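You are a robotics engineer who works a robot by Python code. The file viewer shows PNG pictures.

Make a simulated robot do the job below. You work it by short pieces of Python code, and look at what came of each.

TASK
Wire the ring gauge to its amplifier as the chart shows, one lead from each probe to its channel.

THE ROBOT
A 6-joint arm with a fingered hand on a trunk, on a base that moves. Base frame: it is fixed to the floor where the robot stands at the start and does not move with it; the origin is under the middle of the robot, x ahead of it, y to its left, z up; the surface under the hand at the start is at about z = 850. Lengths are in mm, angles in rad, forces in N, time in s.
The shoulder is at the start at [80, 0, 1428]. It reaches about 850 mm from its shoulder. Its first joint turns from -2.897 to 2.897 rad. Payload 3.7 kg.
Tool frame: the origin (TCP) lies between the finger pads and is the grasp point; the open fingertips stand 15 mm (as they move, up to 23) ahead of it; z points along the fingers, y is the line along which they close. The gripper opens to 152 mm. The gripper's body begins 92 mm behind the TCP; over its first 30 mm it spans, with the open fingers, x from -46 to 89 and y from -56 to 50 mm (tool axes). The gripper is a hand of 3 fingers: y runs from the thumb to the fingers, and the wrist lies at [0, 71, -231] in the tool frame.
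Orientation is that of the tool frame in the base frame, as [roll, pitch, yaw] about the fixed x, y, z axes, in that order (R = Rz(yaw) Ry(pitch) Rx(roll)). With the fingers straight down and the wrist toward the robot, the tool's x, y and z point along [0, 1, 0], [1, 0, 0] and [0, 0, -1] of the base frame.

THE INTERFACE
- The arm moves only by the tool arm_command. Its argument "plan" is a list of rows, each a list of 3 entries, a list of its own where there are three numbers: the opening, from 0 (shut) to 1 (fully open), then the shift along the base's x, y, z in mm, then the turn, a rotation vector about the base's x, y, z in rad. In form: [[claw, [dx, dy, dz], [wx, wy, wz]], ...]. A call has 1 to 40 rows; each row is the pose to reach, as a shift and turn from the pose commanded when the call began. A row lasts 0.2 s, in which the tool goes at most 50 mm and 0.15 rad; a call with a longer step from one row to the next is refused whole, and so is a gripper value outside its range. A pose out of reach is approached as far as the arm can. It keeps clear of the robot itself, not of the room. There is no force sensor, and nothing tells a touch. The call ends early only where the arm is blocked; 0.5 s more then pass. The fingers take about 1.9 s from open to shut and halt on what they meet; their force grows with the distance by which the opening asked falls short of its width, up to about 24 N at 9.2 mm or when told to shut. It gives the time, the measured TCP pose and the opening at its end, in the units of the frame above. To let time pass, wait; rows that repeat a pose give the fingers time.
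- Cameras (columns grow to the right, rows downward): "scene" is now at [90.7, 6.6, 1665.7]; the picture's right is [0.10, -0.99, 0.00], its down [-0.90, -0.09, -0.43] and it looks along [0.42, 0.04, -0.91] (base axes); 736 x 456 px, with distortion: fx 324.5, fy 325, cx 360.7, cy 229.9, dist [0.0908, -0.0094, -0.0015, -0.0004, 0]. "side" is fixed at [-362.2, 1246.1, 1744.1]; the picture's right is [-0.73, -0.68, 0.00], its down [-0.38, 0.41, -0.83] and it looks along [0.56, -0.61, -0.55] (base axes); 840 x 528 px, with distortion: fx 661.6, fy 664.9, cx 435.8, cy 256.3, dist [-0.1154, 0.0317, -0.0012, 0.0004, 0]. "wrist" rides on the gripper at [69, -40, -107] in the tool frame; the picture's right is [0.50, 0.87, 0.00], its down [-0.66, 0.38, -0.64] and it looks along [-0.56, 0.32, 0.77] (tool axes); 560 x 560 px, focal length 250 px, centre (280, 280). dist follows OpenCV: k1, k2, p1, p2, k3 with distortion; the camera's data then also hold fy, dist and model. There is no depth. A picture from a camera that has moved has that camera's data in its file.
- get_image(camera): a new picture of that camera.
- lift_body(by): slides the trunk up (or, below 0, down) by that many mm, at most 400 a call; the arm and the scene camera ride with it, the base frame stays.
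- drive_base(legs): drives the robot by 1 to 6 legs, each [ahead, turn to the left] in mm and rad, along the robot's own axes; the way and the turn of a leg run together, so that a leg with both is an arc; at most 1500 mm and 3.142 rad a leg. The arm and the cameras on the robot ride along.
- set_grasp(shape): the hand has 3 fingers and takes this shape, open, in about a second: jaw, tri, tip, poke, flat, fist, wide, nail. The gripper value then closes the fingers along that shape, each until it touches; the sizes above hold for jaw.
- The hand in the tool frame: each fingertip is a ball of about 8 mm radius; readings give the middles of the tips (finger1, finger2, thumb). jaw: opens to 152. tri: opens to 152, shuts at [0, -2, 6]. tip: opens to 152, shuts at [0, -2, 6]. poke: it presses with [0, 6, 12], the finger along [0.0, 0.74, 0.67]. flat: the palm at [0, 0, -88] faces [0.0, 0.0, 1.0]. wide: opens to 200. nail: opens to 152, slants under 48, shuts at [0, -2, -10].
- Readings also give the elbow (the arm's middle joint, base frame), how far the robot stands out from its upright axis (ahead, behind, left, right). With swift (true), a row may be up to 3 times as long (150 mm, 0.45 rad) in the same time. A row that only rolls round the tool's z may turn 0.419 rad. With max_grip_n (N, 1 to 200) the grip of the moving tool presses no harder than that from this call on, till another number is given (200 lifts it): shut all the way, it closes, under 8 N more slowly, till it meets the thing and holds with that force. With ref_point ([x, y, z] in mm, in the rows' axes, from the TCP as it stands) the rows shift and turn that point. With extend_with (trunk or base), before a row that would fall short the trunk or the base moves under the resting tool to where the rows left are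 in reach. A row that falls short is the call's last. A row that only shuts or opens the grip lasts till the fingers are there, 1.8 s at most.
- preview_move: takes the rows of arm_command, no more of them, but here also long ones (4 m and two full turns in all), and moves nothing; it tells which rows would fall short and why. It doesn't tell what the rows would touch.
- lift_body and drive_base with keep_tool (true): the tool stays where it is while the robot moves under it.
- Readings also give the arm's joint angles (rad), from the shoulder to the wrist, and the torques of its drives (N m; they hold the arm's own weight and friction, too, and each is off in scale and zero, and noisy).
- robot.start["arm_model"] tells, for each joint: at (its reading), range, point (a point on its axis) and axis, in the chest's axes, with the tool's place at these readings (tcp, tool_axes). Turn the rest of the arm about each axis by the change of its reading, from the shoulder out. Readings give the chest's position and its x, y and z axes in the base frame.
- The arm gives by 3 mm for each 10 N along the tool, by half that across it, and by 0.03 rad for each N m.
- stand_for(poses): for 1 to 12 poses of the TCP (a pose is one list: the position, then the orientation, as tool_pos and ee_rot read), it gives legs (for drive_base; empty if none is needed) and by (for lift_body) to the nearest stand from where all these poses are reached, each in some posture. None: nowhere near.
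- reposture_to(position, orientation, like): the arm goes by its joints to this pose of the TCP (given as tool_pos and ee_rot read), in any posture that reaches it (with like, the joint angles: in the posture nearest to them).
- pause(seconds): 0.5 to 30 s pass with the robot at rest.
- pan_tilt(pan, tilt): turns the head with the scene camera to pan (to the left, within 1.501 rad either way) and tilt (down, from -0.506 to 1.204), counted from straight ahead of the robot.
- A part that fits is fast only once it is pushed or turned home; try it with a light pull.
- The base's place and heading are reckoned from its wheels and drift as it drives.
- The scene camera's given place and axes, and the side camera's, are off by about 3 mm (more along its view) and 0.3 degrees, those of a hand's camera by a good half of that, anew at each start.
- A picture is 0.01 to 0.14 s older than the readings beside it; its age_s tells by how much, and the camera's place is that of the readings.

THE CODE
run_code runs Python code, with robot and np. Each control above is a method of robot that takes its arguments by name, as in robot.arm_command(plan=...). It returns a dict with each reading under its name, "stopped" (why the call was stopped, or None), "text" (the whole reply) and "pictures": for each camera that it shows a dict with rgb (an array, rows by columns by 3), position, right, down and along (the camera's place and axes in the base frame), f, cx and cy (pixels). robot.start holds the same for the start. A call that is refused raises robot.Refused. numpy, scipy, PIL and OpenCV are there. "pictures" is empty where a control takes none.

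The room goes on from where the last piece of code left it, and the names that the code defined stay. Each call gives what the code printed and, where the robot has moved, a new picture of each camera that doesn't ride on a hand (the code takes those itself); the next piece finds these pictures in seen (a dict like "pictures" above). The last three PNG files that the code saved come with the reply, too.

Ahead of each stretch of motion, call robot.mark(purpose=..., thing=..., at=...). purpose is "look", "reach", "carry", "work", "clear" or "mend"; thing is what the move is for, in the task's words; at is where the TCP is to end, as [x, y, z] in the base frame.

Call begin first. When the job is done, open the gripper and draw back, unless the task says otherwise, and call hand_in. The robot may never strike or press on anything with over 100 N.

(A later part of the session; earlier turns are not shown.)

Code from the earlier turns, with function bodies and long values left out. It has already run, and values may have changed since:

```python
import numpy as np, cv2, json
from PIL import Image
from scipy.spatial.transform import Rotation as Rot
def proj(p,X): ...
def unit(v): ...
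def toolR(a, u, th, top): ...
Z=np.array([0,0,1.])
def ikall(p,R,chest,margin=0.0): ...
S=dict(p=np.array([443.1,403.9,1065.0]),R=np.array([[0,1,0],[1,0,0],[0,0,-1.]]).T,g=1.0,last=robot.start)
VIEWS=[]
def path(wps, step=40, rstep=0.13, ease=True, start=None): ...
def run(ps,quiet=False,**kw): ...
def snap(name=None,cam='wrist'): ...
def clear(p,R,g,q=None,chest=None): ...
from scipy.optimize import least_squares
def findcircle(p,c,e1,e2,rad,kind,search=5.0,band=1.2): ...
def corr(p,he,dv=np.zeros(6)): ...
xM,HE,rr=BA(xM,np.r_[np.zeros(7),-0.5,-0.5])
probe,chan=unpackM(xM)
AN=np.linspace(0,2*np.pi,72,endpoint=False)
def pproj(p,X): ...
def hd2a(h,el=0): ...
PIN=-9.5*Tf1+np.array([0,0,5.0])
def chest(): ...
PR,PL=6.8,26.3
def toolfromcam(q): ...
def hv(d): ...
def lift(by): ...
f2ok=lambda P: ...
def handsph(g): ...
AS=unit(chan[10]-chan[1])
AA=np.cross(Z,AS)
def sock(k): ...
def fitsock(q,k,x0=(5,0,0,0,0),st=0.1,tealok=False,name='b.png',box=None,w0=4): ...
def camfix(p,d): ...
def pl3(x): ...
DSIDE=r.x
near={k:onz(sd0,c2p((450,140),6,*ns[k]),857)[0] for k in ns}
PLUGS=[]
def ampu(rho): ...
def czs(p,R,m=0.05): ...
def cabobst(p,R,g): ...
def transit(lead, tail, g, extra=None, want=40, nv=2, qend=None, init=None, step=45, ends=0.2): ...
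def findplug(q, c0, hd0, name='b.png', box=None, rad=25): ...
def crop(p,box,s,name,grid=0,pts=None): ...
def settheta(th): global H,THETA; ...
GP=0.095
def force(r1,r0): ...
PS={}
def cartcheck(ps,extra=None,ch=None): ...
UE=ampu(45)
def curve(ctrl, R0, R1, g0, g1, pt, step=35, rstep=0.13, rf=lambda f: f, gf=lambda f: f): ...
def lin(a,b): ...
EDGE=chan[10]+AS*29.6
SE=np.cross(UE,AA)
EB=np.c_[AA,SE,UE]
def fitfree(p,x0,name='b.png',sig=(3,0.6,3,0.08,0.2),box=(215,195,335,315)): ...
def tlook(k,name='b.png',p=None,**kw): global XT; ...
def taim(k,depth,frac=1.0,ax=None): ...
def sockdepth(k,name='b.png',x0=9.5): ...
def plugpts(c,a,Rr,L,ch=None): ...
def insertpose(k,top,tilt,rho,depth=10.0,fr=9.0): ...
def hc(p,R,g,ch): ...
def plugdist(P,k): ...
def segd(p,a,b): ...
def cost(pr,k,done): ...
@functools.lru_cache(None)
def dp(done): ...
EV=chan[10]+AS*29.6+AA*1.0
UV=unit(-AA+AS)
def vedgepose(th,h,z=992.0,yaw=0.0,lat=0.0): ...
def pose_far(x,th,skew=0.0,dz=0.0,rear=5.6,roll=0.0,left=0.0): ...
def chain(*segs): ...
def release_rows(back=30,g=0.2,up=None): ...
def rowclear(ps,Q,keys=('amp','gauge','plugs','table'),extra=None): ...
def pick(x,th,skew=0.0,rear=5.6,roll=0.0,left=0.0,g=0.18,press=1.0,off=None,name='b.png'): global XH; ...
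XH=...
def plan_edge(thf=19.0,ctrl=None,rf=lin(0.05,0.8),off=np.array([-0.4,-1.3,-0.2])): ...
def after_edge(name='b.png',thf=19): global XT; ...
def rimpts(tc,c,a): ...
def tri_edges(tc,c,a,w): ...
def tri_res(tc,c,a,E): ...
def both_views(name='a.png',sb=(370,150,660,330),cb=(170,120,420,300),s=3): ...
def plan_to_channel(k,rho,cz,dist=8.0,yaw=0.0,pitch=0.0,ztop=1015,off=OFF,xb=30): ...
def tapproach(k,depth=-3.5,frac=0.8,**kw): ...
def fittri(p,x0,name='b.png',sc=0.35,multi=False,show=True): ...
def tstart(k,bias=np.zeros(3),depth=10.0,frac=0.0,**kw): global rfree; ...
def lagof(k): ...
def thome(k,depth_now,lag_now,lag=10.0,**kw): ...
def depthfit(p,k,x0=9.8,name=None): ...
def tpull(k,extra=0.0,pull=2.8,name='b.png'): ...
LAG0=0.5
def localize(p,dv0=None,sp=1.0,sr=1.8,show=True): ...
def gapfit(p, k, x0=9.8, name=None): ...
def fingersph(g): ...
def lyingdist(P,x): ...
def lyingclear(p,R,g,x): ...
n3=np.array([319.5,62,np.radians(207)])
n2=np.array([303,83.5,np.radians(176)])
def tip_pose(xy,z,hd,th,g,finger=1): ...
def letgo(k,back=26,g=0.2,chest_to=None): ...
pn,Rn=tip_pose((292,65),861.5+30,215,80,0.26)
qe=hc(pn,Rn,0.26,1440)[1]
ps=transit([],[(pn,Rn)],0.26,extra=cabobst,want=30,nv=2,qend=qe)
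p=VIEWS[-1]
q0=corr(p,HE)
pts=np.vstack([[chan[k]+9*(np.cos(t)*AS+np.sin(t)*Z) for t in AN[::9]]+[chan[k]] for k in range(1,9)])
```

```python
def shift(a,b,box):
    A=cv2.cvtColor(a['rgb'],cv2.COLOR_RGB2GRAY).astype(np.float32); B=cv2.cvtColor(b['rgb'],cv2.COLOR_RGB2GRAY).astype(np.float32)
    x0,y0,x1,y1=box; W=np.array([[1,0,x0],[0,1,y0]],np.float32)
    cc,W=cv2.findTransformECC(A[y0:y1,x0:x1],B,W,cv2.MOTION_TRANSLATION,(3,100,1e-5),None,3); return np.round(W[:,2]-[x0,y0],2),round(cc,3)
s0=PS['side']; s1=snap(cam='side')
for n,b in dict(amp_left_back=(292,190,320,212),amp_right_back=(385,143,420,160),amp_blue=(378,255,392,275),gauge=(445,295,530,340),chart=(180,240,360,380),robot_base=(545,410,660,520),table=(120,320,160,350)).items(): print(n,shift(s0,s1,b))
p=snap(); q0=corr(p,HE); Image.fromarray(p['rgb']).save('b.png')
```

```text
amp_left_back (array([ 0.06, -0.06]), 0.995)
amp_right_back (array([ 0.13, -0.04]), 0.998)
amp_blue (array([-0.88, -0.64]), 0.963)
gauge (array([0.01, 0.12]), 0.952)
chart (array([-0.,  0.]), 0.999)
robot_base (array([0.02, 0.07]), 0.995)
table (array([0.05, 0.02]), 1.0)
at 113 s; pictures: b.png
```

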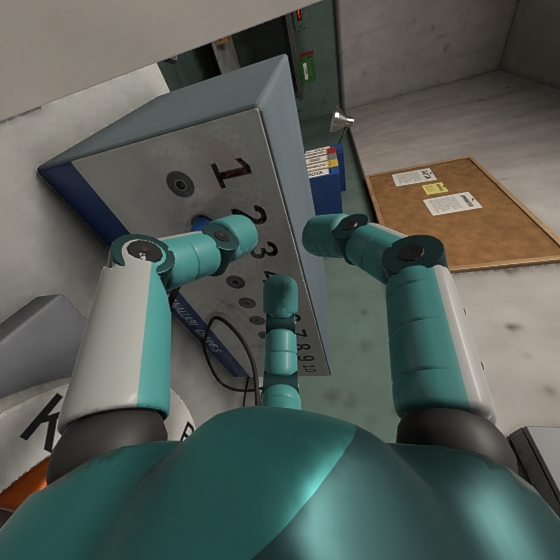

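```python
sA=seen['side']
for n,b in dict(top_back_edge=(345,155,400,185),digits456=(385,200,415,214),digits78=(412,186,432,208),left_corner=(296,190,312,204)).items():
    try: print(n,shift(s0,s1,b))
    except Exception as e: print(n,'fail')
CHAN0={k:chan[k].copy() for k in range(1,11)}; AA0,AS0=AA.copy(),AS.copy()
def ampobs(p,keys=range(1,11),search=7,dv=np.zeros(6)):
    q=corr(p,HE,dv); out=[]
    for k in keys:
        if k in PLUGS: continue
        uv=pproj(q,chan[k])[0]
        if not(10<uv[0]<550 and 10<uv[1]<550): continue
        d=findcircle(q,chan[k],AS,-Z,8.85,'amp',search)
        if d and d['rms']<0.2 and d['n']>=42 and abs(d['r']-8.9)<0.4 and d['st']>0.05: out.append((k,d['uv'],d['r']))
    return out
for v in VIEWS[-2:]:
    if 'r' not in v: continue
    ob=ampobs(v); print([(k,np.round(u-pproj(corr(v,HE),chan[k])[0],1),round(r_,2)) for k,u,r_ in ob])
    X=np.array([chan[k] for k,_,_ in ob]); U=np.array([u for _,u,_ in ob]); q=corr(v,HE)
    def mv(x,X): 
        c=chan[5]; return (X-c)@Rot.from_euler('z',x[2]*1e-3).as_matrix().T+c+[x[0],x[1],x[3]]
    r=least_squares(lambda x:np.r_[((pproj(q,mv(x,X))-U)/0.2).ravel(),x[:2]/10,x[2]/50,x[3]/1.5],np.zeros(4)); print(r.x,np.sqrt(np.diag(np.linalg.inv(r.jac.T@r.jac))),mv(r.x,np.array([chan[1],chan[10]]))-[chan[1],chan[10]])
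a=np.abs(s1['rgb'].astype(int)-s0['rgb'].astype(int)).sum(2)[130:300,280:480]; Image.fromarray(np.clip(a*3,0,255).astype(np.uint8)).resize((1000,850)).save('a.png')
```

```text
top_back_edge (array([-0.01, -0.13]), 0.998)
digits456 (array([-1.12, -7.21]), 0.638)
digits78 (array([-0.81,  0.17]), 0.974)
left_corner (array([-0.12, -0.18]), 0.988)
[(1, array([ 0.8, -6.3]), np.float64(8.72)), (4, array([-0. , -4.2]), np.float64(8.76)), (6, array([-0.2, -3.1]), np.float64(8.79)), (7, array([-0.2, -2.7]), np.float64(8.72))]
[  3.54   1.3  -15.24   0.13] [0.37 0.33 3.59 0.15] [[5.49 1.32 0.13]
 [1.1  1.28 0.13]]
[(1, array([ 3. , -5.6]), np.float64(8.67)), (4, array([ 1., -4.]), np.float64(8.68)), (5, array([ 0.7, -3.4]), np.float64(8.69))]
[  3.64   0.82 -16.18   0.35] [0.3  0.24 3.03 0.26] [[5.71 0.83 0.35]
 [1.05 0.8  0.35]]
at 113 s; pictures: a.png
```

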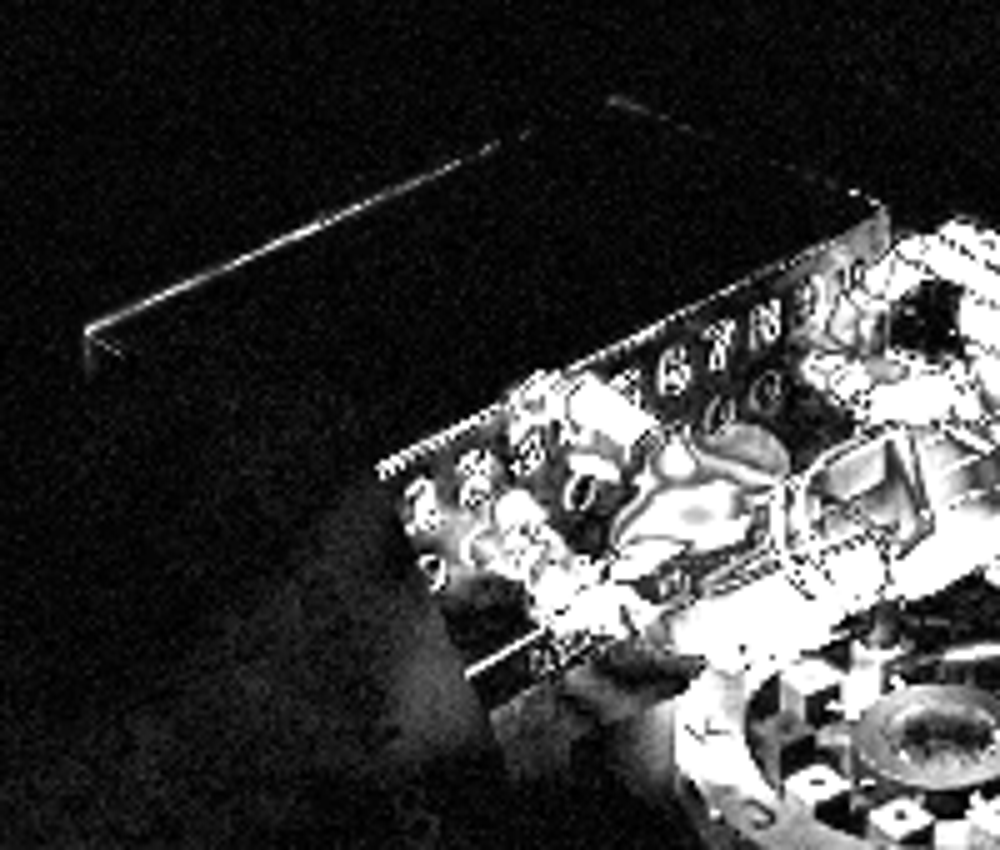

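```python
def setamp(dx,dy,dth):
    global AA,AS,EDGE,UE,SE,EB,EV,UV
    c=chan[5].copy(); Rz=Rot.from_euler('z',dth*1e-3).as_matrix()
    for k in range(1,11): chan[k]=Rz@(chan[k]-c)+c+[dx,dy,0]
    AA=Rz@AA; AS=Rz@AS
    EDGE=chan[10]+AS*29.6; EDGE[2]=1009.6; UE=ampu(45); SE=np.cross(UE,AA); EB=np.c_[AA,SE,UE]; EV=chan[10]+AS*29.6+AA*1.0; UV=unit(-AA+AS)
    print('  amp moved in all: ch1',chan[1]-CHAN0[1],'ch10',chan[10]-CHAN0[10])
setamp(2.8,1.0,-15.5)
for v in VIEWS[-2:]:
    qq=localize(v); fitsock(qq,2,x0=(9.8,0,0,0,0),st=0.02,name='b.png' if v is VIEWS[-2] else None); depthfit(v,2)
qq=corr(VIEWS[-2],HE,VIEWS[-2]['dv']); fitsock(qq,9,x0=(9.8,0,0,0,0),st=0.02,name='a.png');
```

```text
amp moved in all: ch1 [4.78 1.02 0.  ] ch10 [0.32 0.98 0.  ]
  loc [1, 4] dv [-0.32 -0.42 -0.28 -0.63  0.17 -0.16] maxres 0.07
  in socket 2 depth 8.41 tilt deg [-0.41 -2.38] off [0.09 0.52] {'n': (77, 17), 'mad': 0.135, 'sd': array([0.44, 0.01, 0.01, 0.21, 0.09])}
  socket 2 depth 9.08 tilt [-2.34 -2.19] off [0.1  0.36] [84, 15, 18] mad 0.21
  loc [1, 4] dv [-0.56  0.06 -0.48 -0.12  0.41 -0.06] maxres 0.04
  in socket 2 depth 8.92 tilt deg [-0.87 -0.82] off [0.39 0.36] {'n': (23, 0), 'mad': 0.105, 'sd': array([0.37, 0.02, 0.02, 0.19, 0.2 ])}
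  socket 2 depth 8.70 tilt [-1.44 -1.52] off [0.21 0.2 ] [20, 0, 0] mad 0.22
  in socket 9 depth 11.14 tilt deg [0.02 0.37] off [0.01 0.  ] {'n': (30, 14), 'mad': 0.291, 'sd': array([0.44, 0.02, 0.01, 0.25, 0.18])}
at 113 s; pictures: b.png, a.png
```

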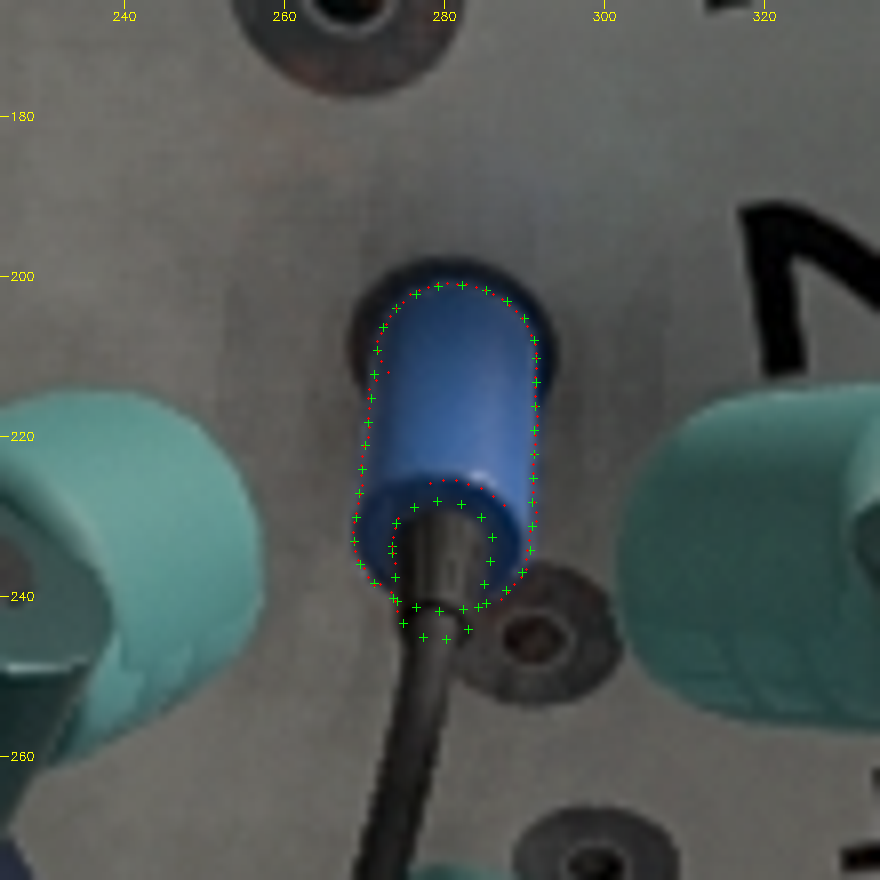

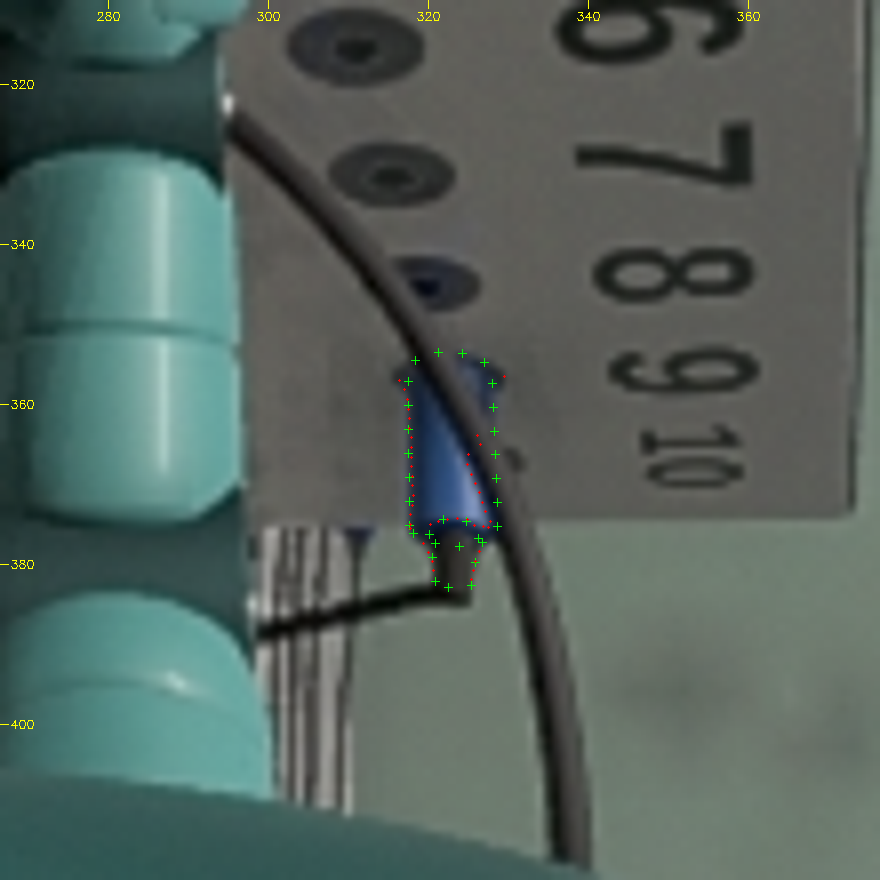

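```python
PLUGS_=list(PLUGS); PLUGS[:]=['B']
rf=VIEWS[28]['r']
for i in range(26,35):
    v=VIEWS[i]; qq=localize(v,show=False)
    print(i,v['r']['clock'],v['r']['tool_pos'],[k for k,_ in v['ob']],'force',force(v['r'],VIEWS[27]['r']))
    fitsock(qq,'B',x0=(4.5 if i<31 else 10,0,0,0,0),st=0.15,tealok=f2ok,name='b.png' if i==34 else None)
PLUGS[:]=PLUGS_
```

```text
26 33.7 [450.8, 278.0, 919.0] ['C', 'D', 3, 7, 8] force [-1.53 -2.6  -2.43]
  in socket B depth 4.54 tilt deg [-11.79  -6.56] off [0.04 0.2 ] {'n': (74, 31), 'mad': 0.204, 'sd': array([0.22, 0.02, 0.02, 0.18, 0.18])}
27 35.4 [462.9, 280.9, 924.6] ['C', 'D', 'E', 'F'] force [0. 0. 0.]
  in socket B depth 4.48 tilt deg [-7.09 -2.15] off [0.18 0.14] {'n': (85, 33), 'mad': 0.195, 'sd': array([0.4 , 0.  , 0.01, 0.11, 0.19])}
28 37.3 [457.6, 279.4, 922.6] ['C', 'D', 'E', 'F', 6] force [ 0.4  -0.41  0.09]
  in socket B depth 3.94 tilt deg [-6.09 -1.8 ] off [0.08 0.11] {'n': (31, 29), 'mad': 0.131, 'sd': array([0.46, 0.01, 0.01, 0.2 , 0.22])}
29 38.3 [458.0, 278.9, 920.9] ['C', 'D', 'E', 'F'] force [ 0.72  0.36 -6.22]
  in socket B depth 4.75 tilt deg [-7.41 -1.82] off [0.05 0.11] {'n': (37, 29), 'mad': 0.134, 'sd': array([0.44, 0.01, 0.01, 0.2 , 0.22])}
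30 39.2 [456.3, 278.2, 921.3] ['C', 'D', 'E', 'F', 6] force [-1.55 -0.33 -5.01]
  in socket B depth 4.44 tilt deg [-2.84  0.43] off [0.11 0.02] {'n': (37, 31), 'mad': 0.167, 'sd': array([0.46, 0.01, 0.01, 0.2 , 0.22])}
31 40.3 [455.5, 278.7, 917.5] ['C', 'D', 'E', 'F', 5] force [-2.03  0.46 -8.55]
  in socket B depth 8.66 tilt deg [-1.14  0.58] off [0.22 0.12] {'n': (33, 31), 'mad': 0.143, 'sd': array([0.44, 0.01, 0.01, 0.19, 0.22])}
32 40.8 [456.7, 278.9, 916.7] ['C', 'D', 'E', 'F', 5] force [-1.58 -0.14 -9.03]
  in socket B depth 9.60 tilt deg [-1.54  1.04] off [0.25 0.09] {'n': (33, 31), 'mad': 0.152, 'sd': array([0.44, 0.01, 0.01, 0.19, 0.22])}
33 41.8 [455.2, 278.2, 917.2] ['C', 'D', 'E', 'F'] force [-1.25 -1.33  4.8 ]
  in socket B depth 10.19 tilt deg [-0.48  1.32] off [0.2  0.13] {'n': (31, 31), 'mad': 0.154, 'sd': array([0.44, 0.01, 0.01, 0.19, 0.22])}
34 43.4 [454.4, 278.2, 950.6] ['A', 'C', 'D', 'E', 'F', 6] force [-0.66  0.6   0.62]
  in socket B depth 9.70 tilt deg [-0.02  1.29] off [0.19 0.08] {'n': (56, 28), 'mad': 0.095, 'sd': array([0.56, 0.01, 0.01, 0.1 , 0.21])}
at 113 s; pictures: b.png
```

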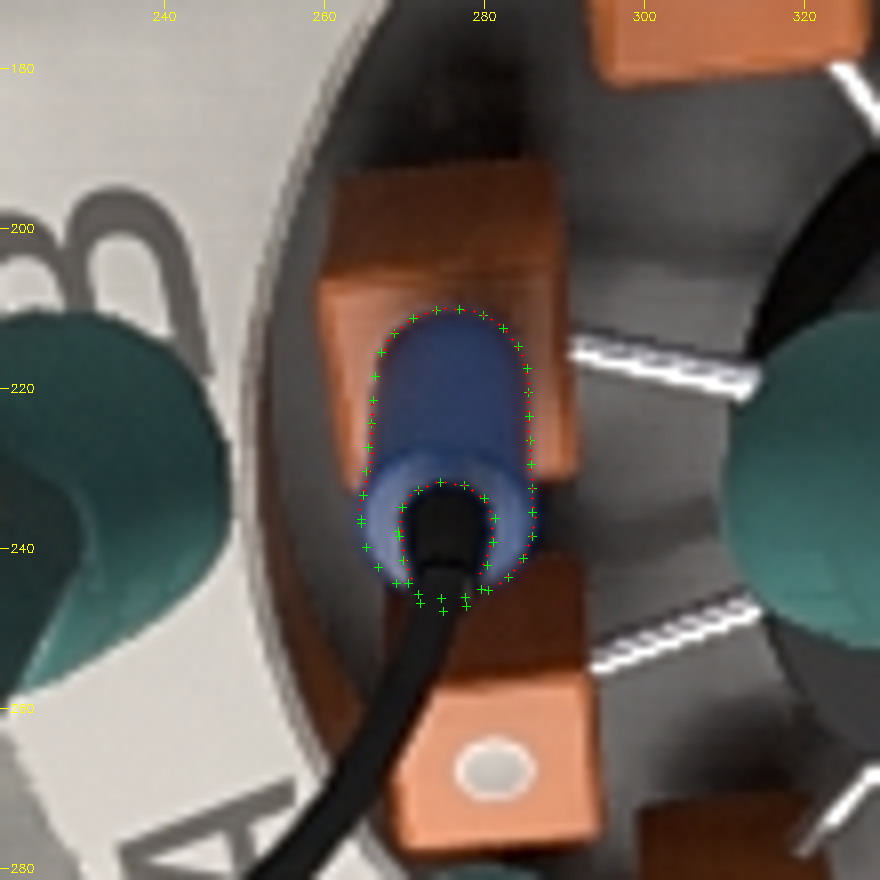

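```python
robot.mark(purpose='mend',thing='near plug of the lead for H, to shove it free of its neighbour',at=(pn-Z*30).tolist())
r=run(ps)
p=snap('a.png'); qn=corr(p,HE); n3=findplug(qn,n3,n3[2],rad=8,name='b.png'); n2=findplug(qn,n2,n2[2],rad=8,name='c.png')
```

```text
t 119.1 tcp [297.   31.6 898.1] err [ 1.46 -3.88 -0.95] rot mrad [-0.5  -3.4   2.98] gap 38.0 q [-0.43 -0.28  2.09 -0.54 -1.49 -2.38] chest 1439.6 stopped None
  plug [321.11  61.47] hd 200.4 (73, 24) 0.284 | free fit [320.86  58.73 861.04] [195.97  -6.12] sd z 0.9
  plug [303.58  81.07] hd 178.7 (47, 25) 0.236 | free fit [303.63  78.67 860.16] [179.18   1.05] sd z 1.1
at 119 s; pictures: scene, side, a.png, b.png, c.png
```

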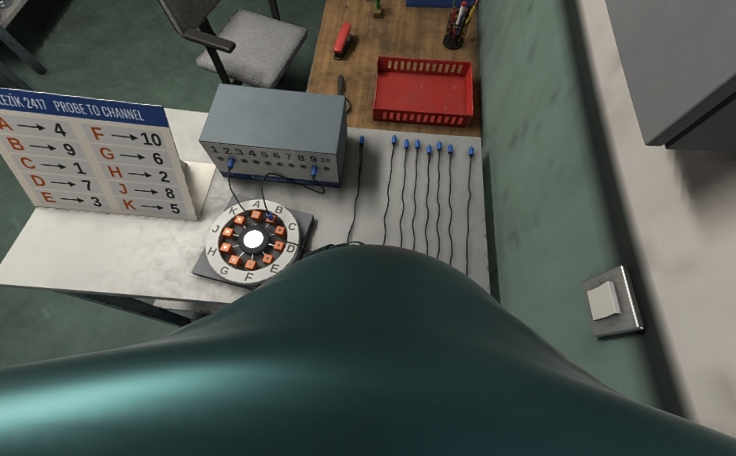

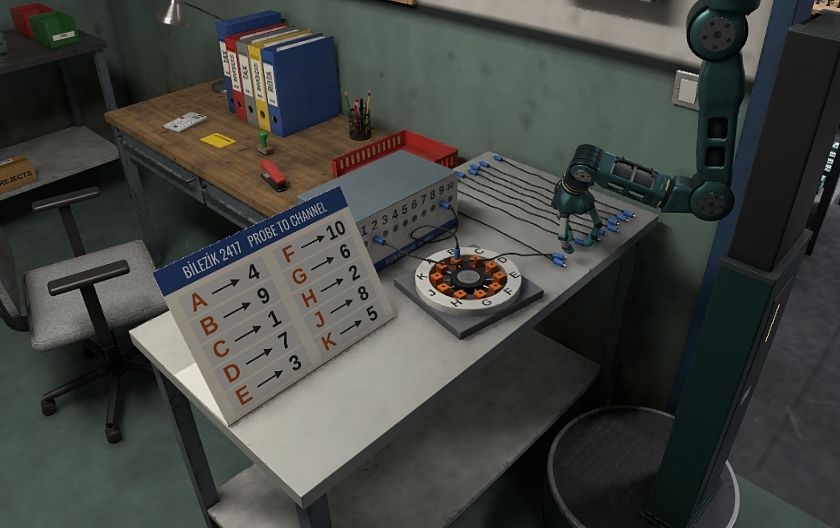

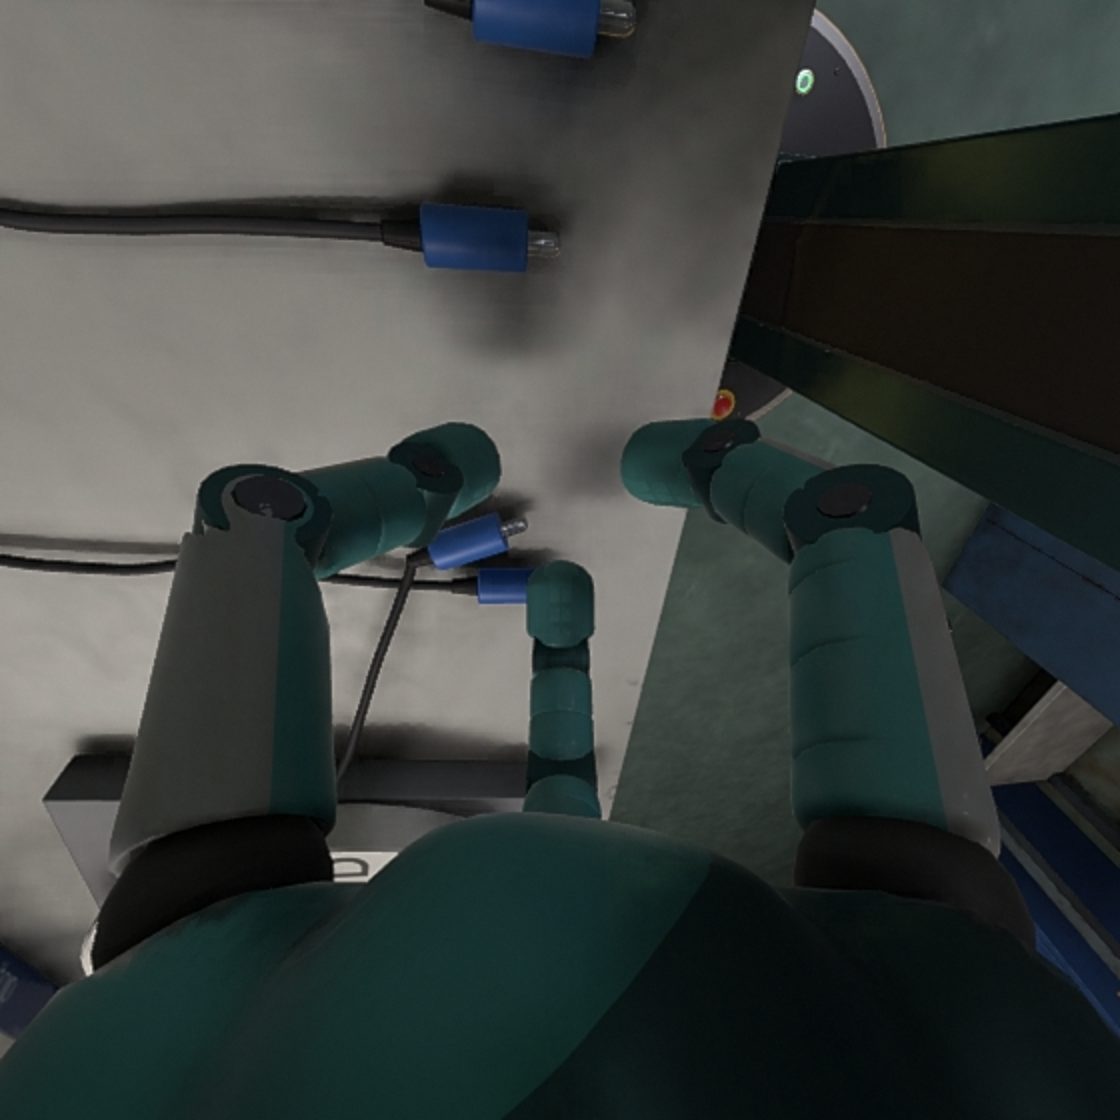

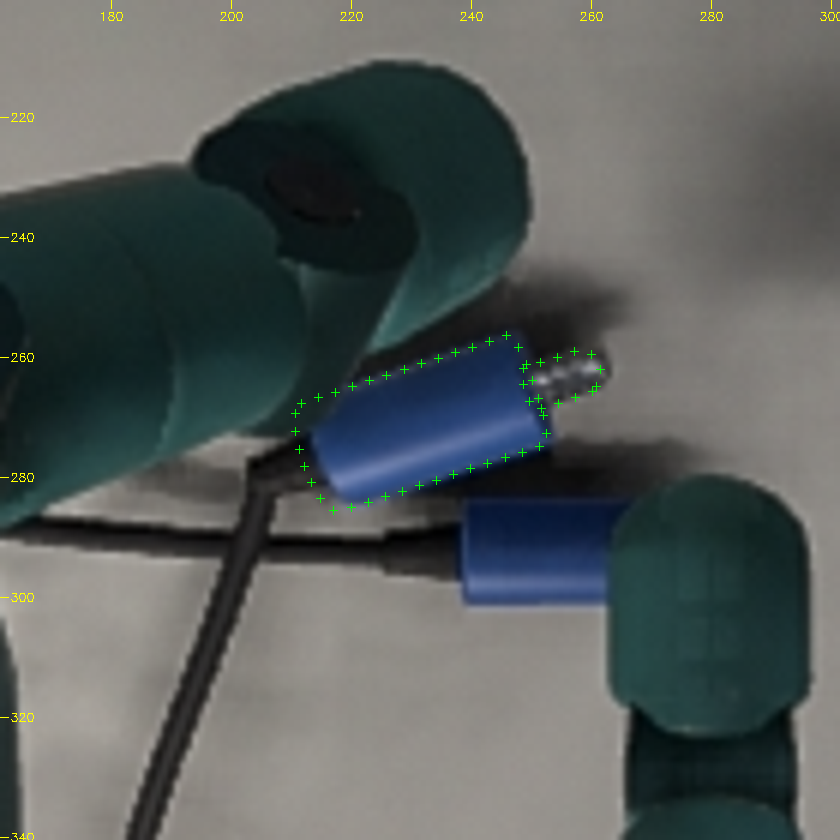

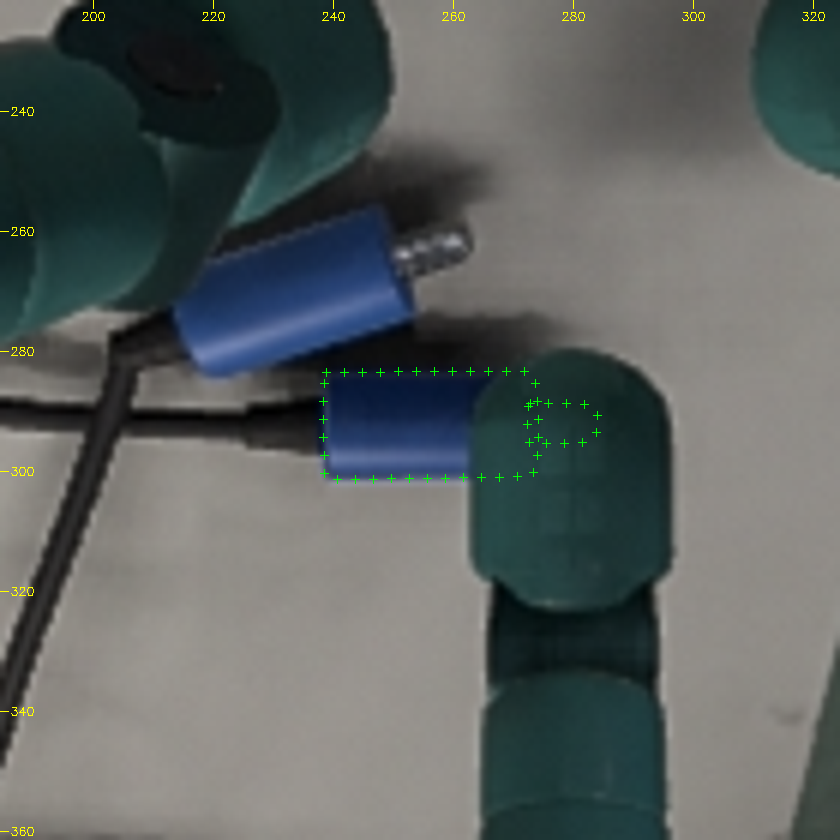

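```python
print(S['last']['text'])
n4=findplug(qn,np.array([316,-27.]),np.pi,rad=8,name=None)
print(near[4] if isinstance(near,dict) else near)
qn=localize(p); tp,tR=toolfromcam(qn); print(tp-S['p'])
sd=camfix(snap(cam='side'),DSIDE); crop(sd,(530,225,610,285),10,'a.png',10,proj(sd,np.array([np.r_[n[:2],857]+hd2a(n[2])*s for n in (n2,n3,n4) for s in (-13,13,22)])));
```

```text
clock: 119.1
tool_pos: [297.0, 31.6, 898.1]
ee_rot: [3.057, -0.15, -1.998]
finger_gap: 38.0
shape: jaw
fingertips: [[24.4, 13.7, 6.2], [-23.8, 13.8, 5.7], [0.4, -27.2, 5.6]]
joint angles: [-0.429, -0.278, 0.0, 2.094, -0.541, -1.492, -2.379]
joint torques: [0.51, 2.07, 0.98, 6.12, -0.53, 0.17, 0.19]
elbow: [27.3, -27.2, 1099.8]
joints allow a turn about the tool's z of: [0.873, -0.524]
trunk travel left (down, up): [-801.0, 39.0]
robot x, y, heading: [-1.6, -0.0, -0.003]
stands out: [370.0, 268.0, 304.0, 304.0]
chest position: [0.8, -0.9, 1439.6]
chest axes: [[1.0, 0.0, -0.0001], [0.0, 1.0, 0.0], [0.0001, 0.0, 1.0]]
head pan, tilt: [0.105, 1.131]
  plug [316.31 -30.34] hd 180.7 (123, 30) 0.144 | free fit [316.23 -30.27 855.28] [180.67  -1.14] sd z 0.4
[316.77 -23.54 857.  ]
  loc: none
[-0.42 -3.   -2.23]
at 119 s; pictures: a.png
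```

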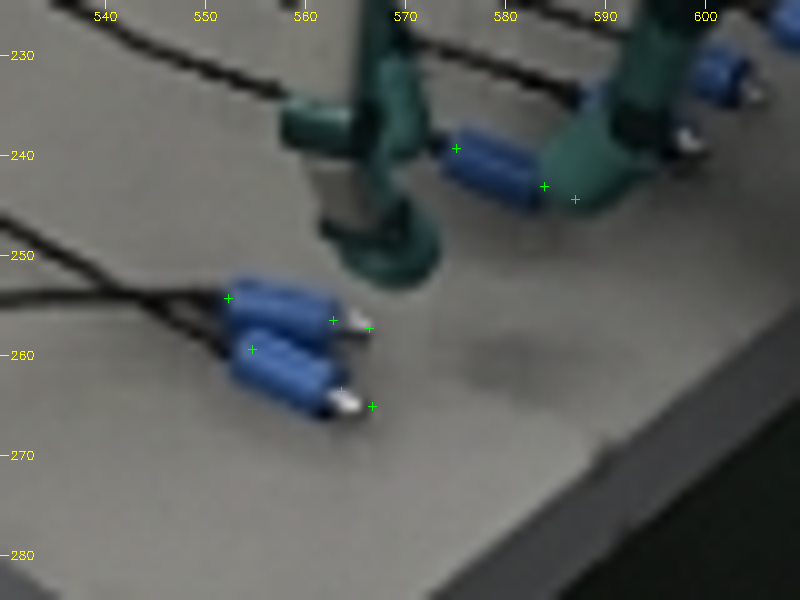

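```python
off=np.array([0.0,-2.5,-0.6])
W=[((292,63.5),872,215,0.26),((292,63.5),862,215,0.26),((297,53),861.8,222,0.26),((305,47),861.8,231,0.25),((313,48),861.8,240,0.23)]
ps=[]
for xy,z,hd,g in W:
    p_,R_=tip_pose(xy,z,hd,80,g); ps.append((p_-off,R_,g)); print(round(lyingclear(p_,R_,g,n2),1),round(lyingclear(p_,R_,g,n3),1),end=' | ')
ps=path(ps,step=12,rstep=0.1,ease=False); Q=cartcheck(ps)
r=run(ps); p=snap('a.png'); qn=corr(p,HE); n3=findplug(qn,np.array([331,48.]),np.radians(240),rad=14,name='b.png')
```

```text
6.0 6.7 | -1.0 0.8 | 6.2 -6.4 | 10.4 -3.9 | 10.0 -6.5 | rows 7 min clearance {'table': (2, 4)}
  path (295, 36, 887) (298, 32, 870) (313, 23, 869) (327, 27, 869)
  q range [-0.45 -0.28  1.98 -0.55 -1.47 -2.84] [-0.31 -0.27  2.05 -0.32 -1.17 -2.31]
t 120.9 tcp [328.   25.3 869.2] err [ 0.47 -1.9  -0.55] rot mrad [-3.06  2.61 -0.26] gap 35.0 q [-0.3  -0.27  1.98 -0.31 -1.17 -2.86] chest 1439.5 stopped None
  plug [336.83  50.07] hd 222.3 (92, 24) 0.162 | free fit [336.16  49.85 856.57] [220.44  -2.67] sd z 0.6
at 121 s; pictures: scene, side, a.png, b.png
```

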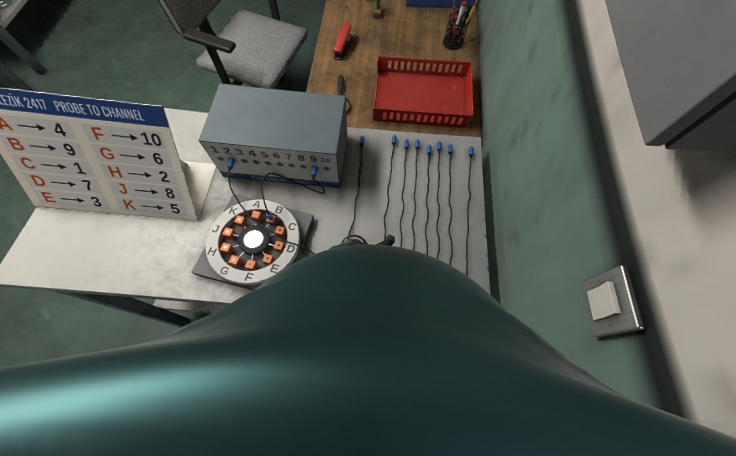

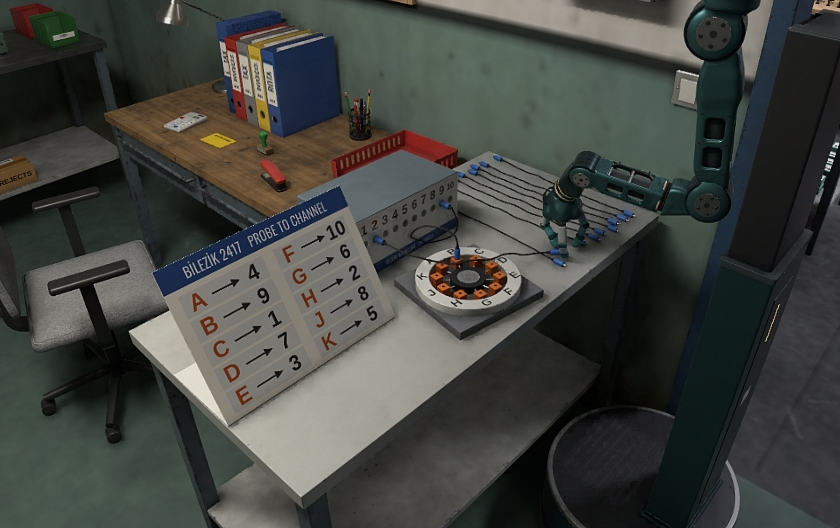

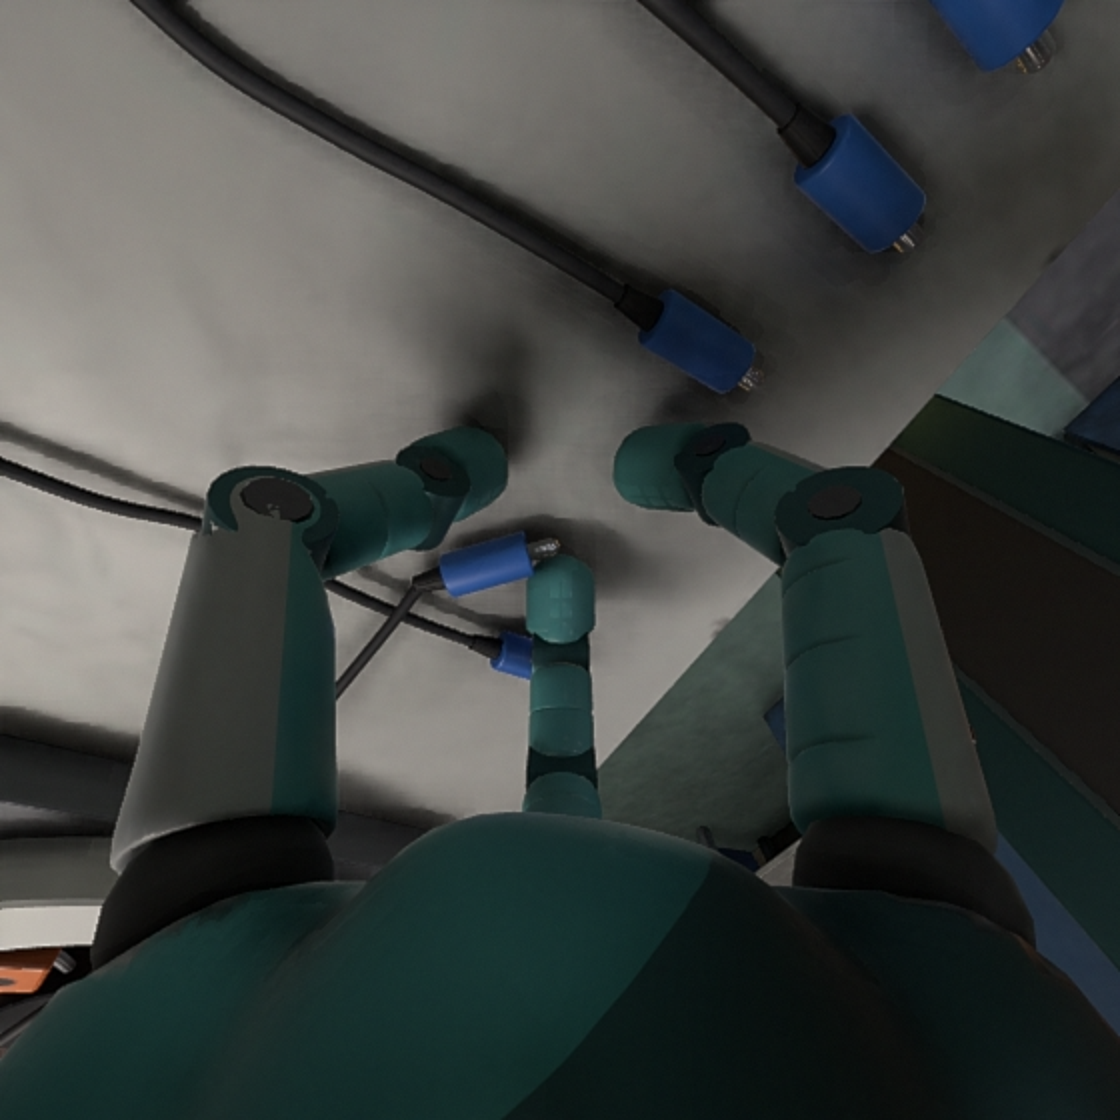

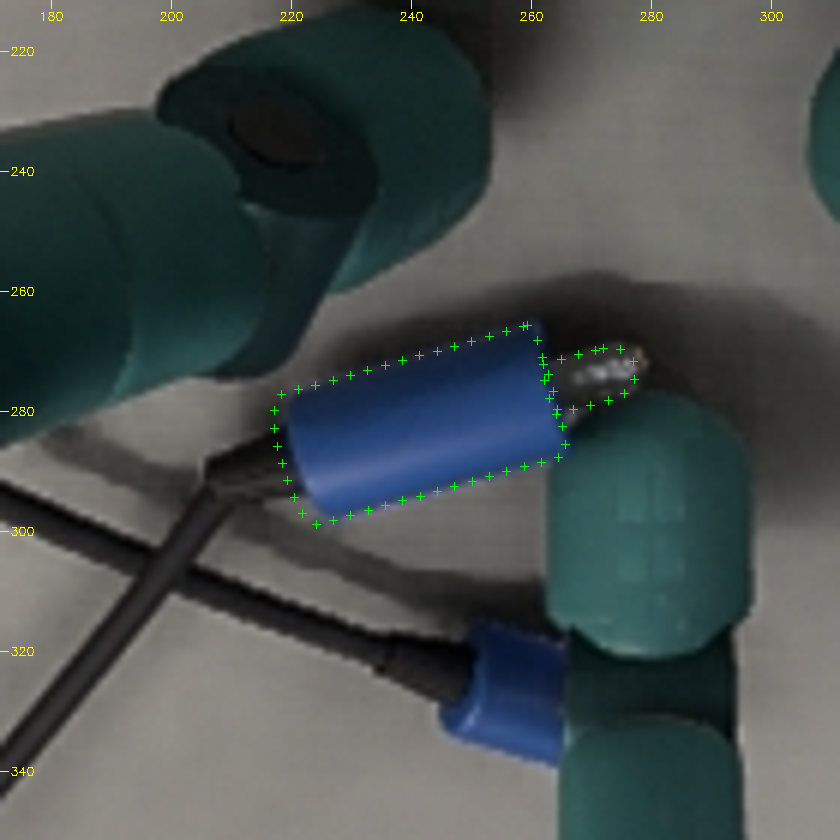

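```python
W=[((317,56),861.8,236,0.23),((324,61),861.8,232,0.23),((334,52),861.8,230,0.23),((344,42),861.8,230,0.23),((341,45),872,230,0.23)]
ps=[]
for xy,z,hd,g in W:
    p_,R_=tip_pose(xy,z,hd,80,g); ps.append((p_-off,R_,g)); print(round(lyingclear(p_,R_,g,n2),1),round(lyingclear(p_,R_,g,n3),1),end=' | ')
ps=path(ps,step=14,rstep=0.1,ease=False)
xe=np.array([356,31,np.radians(222)]); pg,Rg=pose_far(xe,38,dz=26,rear=3); pin0=ps[-1][0]+ps[-1][1]@PIN; pin1=pg-off+Rg@PIN
ps+=curve([pin0,pin0+[0,0,18],pin1+[0,0,3],pin1],ps[-1][1],Rg,0.23,0.18,PIN,rf=lin(0.1,1))
Q=cartcheck(ps)
r=run(ps); p=snap('a.png'); qn=corr(p,HE); n3=findplug(qn,xe,xe[2],rad=20,name='b.png')
```

```text
3.9 1.1 | 1.6 0.1 | 11.0 -11.5 | 21.6 -5.6 | 25.0 -0.9 | rows 12 min clearance {'table': (2, 0), 'gauge': (72, 11)}
  path (330, 35, 869) (345, 27, 869) (351, 22, 879) (353, 25, 893) (357, 32, 897) (361, 38, 897)
  q range [-0.49 -0.24  1.1  -0.7  -1.74 -2.72] [-0.27  0.36  1.96 -0.38 -1.21 -2.64]
t 123.6 tcp [361.9  36.2 896.6] err [-0.22 -2.81 -0.36] rot mrad [-1.82  1.1   4.37] gap 28.7 q [-0.49  0.35  1.1  -0.71 -1.74 -2.65] chest 1439.6 stopped None
  plug [357.92  43.75] hd 243.1 (72, 31) 0.164 | free fit [358.6   43.35 858.09] [248.73   7.87] sd z 0.8
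at 124 s; pictures: scene, side, a.png, b.png
```

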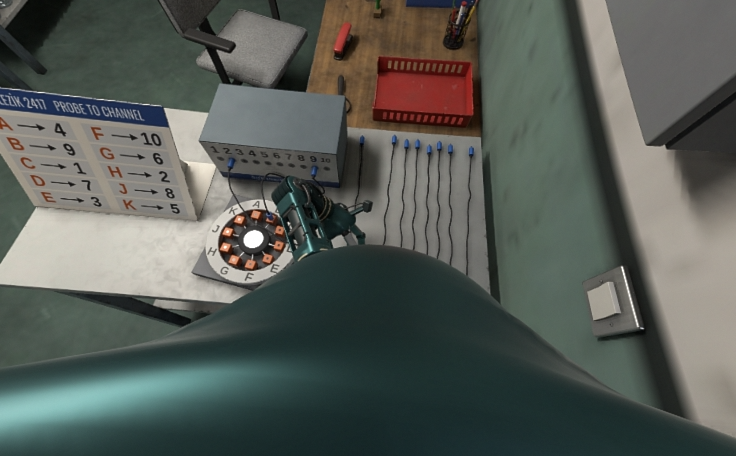

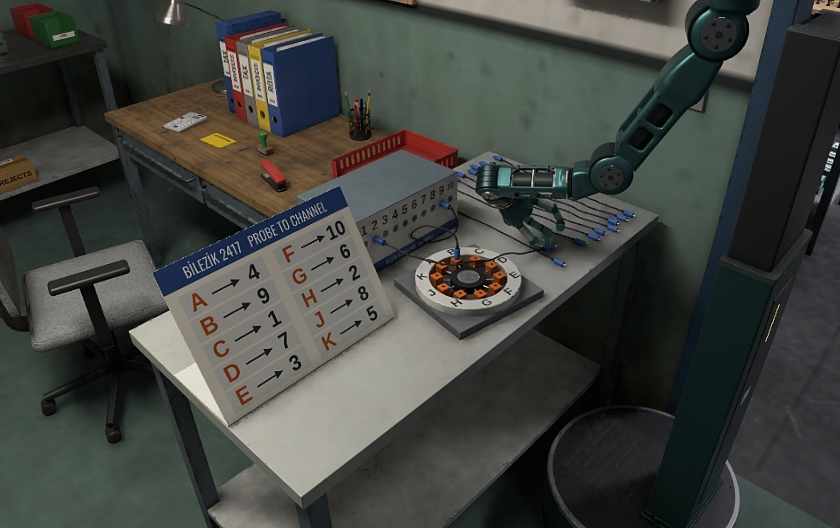

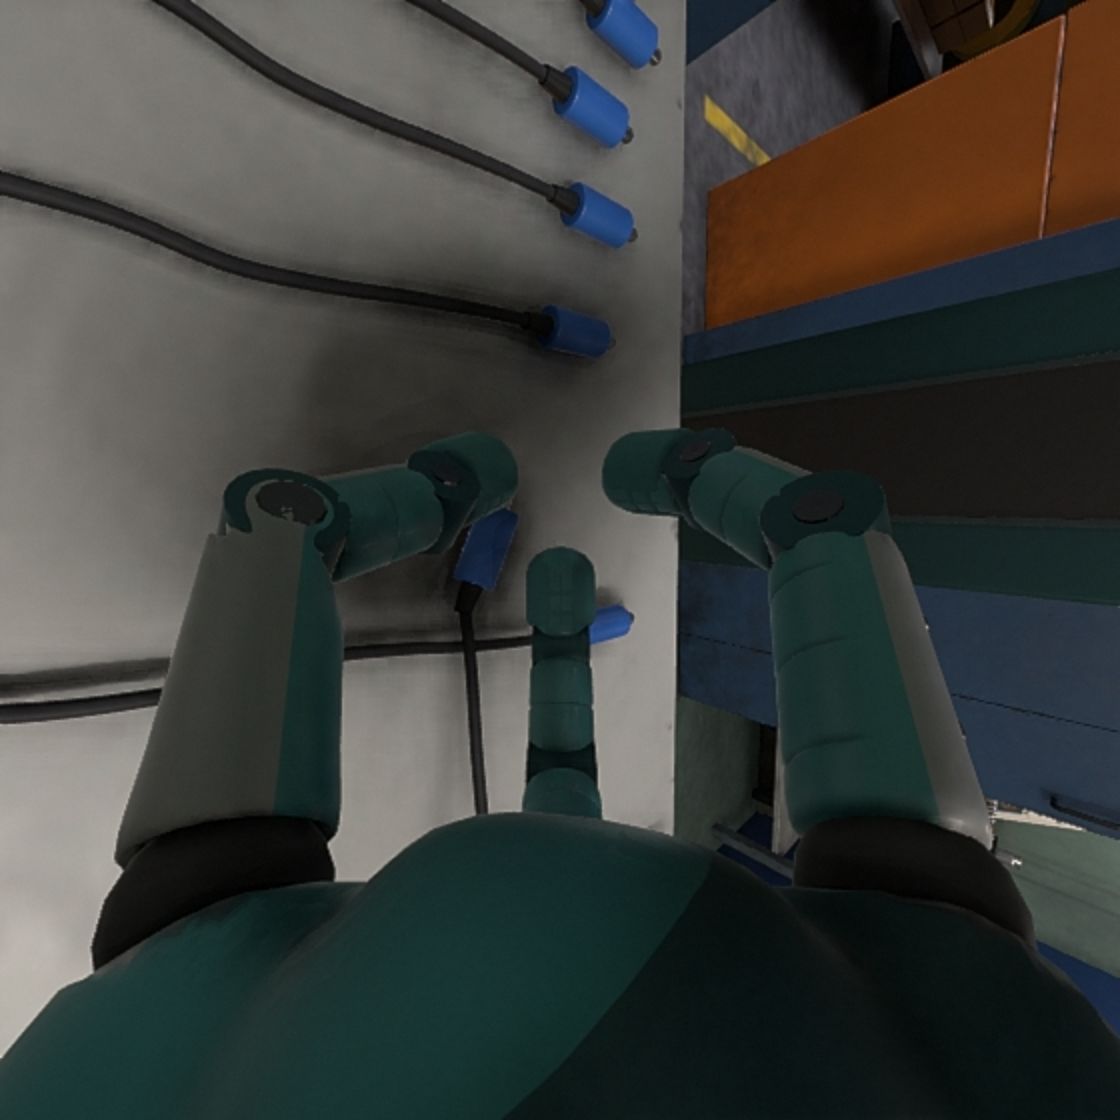

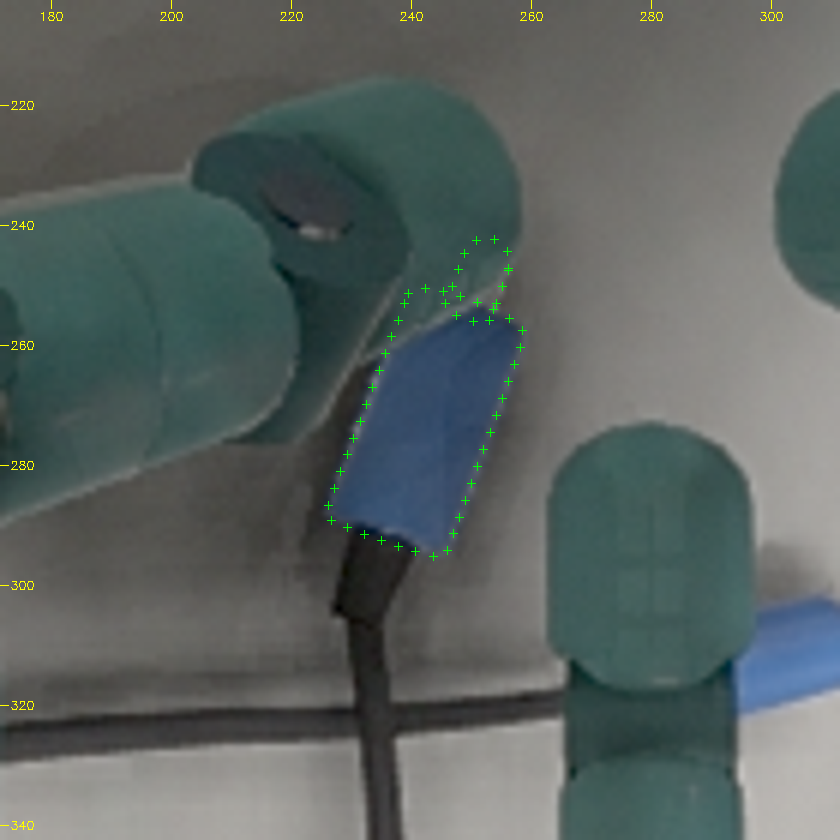

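```python
def pick(x,th,skew=0.0,rear=7.0,roll=0.0,left=0.0,g=0.18,press=1.0,off=None,name='b.png',grip=4):
    global XH
    settheta(th)
    if off is None:
        tp,tR=toolfromcam(corr(VIEWS[-1],HE)); off=(0.5*(tp+np.array(S['last']['tool_pos']))-S['p'])*[0.8,0.8,0.3]
    pg,Rg=pose_far(x,th,skew,0,rear,roll,left); pc=pg-off; pl_=pose_far(x,th,skew,0,rear,roll,0)[0]-off-Z*press
    h=S['p'][2]-pc[2]; rot=Rot.from_matrix(Rg@S['R'].T).magnitude(); lat=np.linalg.norm((S['p']-pc)[:2])
    pre=path([(pc+Z*15,Rg,g)],step=16,rstep=0.12,ease=False) if (h>24 or rot>0.12 or lat>7) else []
    ps=pre+[(pc+Z*6,Rg,g),(pc,Rg,g),(pl_,Rg,0.14),(pl_,Rg,GP),(pl_,Rg,GP),(pl_,Rg,GP)]
    print({k:round(v,1) for k,v in clear(pg,Rg,g).items() if v<30},'off',off)
    assert all(ikall(p_,R_,chest(),0.01) for p_,R_,_ in ps)
    r=run(ps,max_grip_n=grip); print(r['fingertips'])
    p=snap(); XH=fitfree(p,np.array([PL/2-rear+1,0,-2.5,-np.radians(skew)*0.4,0]),name=name,sig=(3,0.4,1,0.1,0.04)); return XH
robot.mark(purpose='reach',thing='near plug of the lead for probe H',at=pose_far(n3,38)[0].tolist())
pick(n3,38,skew=-5,rear=7.5)
```

```text
{'table': np.float64(-3.0)} off [-0.82 -2.14 -0.32]
t 126.0 tcp [361.5  49.2 869.2] err [ 1.21 -0.11 -0.48] rot mrad [-0.1   0.95 -0.61] gap 20.1 q [-0.6   0.29  1.09 -0.74 -1.58 -2.72] chest 1439.6 stopped None
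[[11.0, 6.6, 4.0], [-13.5, 8.1, 3.2], [0.7, -16.0, 4.9]]
  plug [ 7.21  0.74 -2.72] [5.11 1.08] (52, 18) 0.21 | at tip plane: t -13.2 s -0.1 from rear 3.6 tilt to z 39.4
at 126 s; pictures: scene, side, b.png
```

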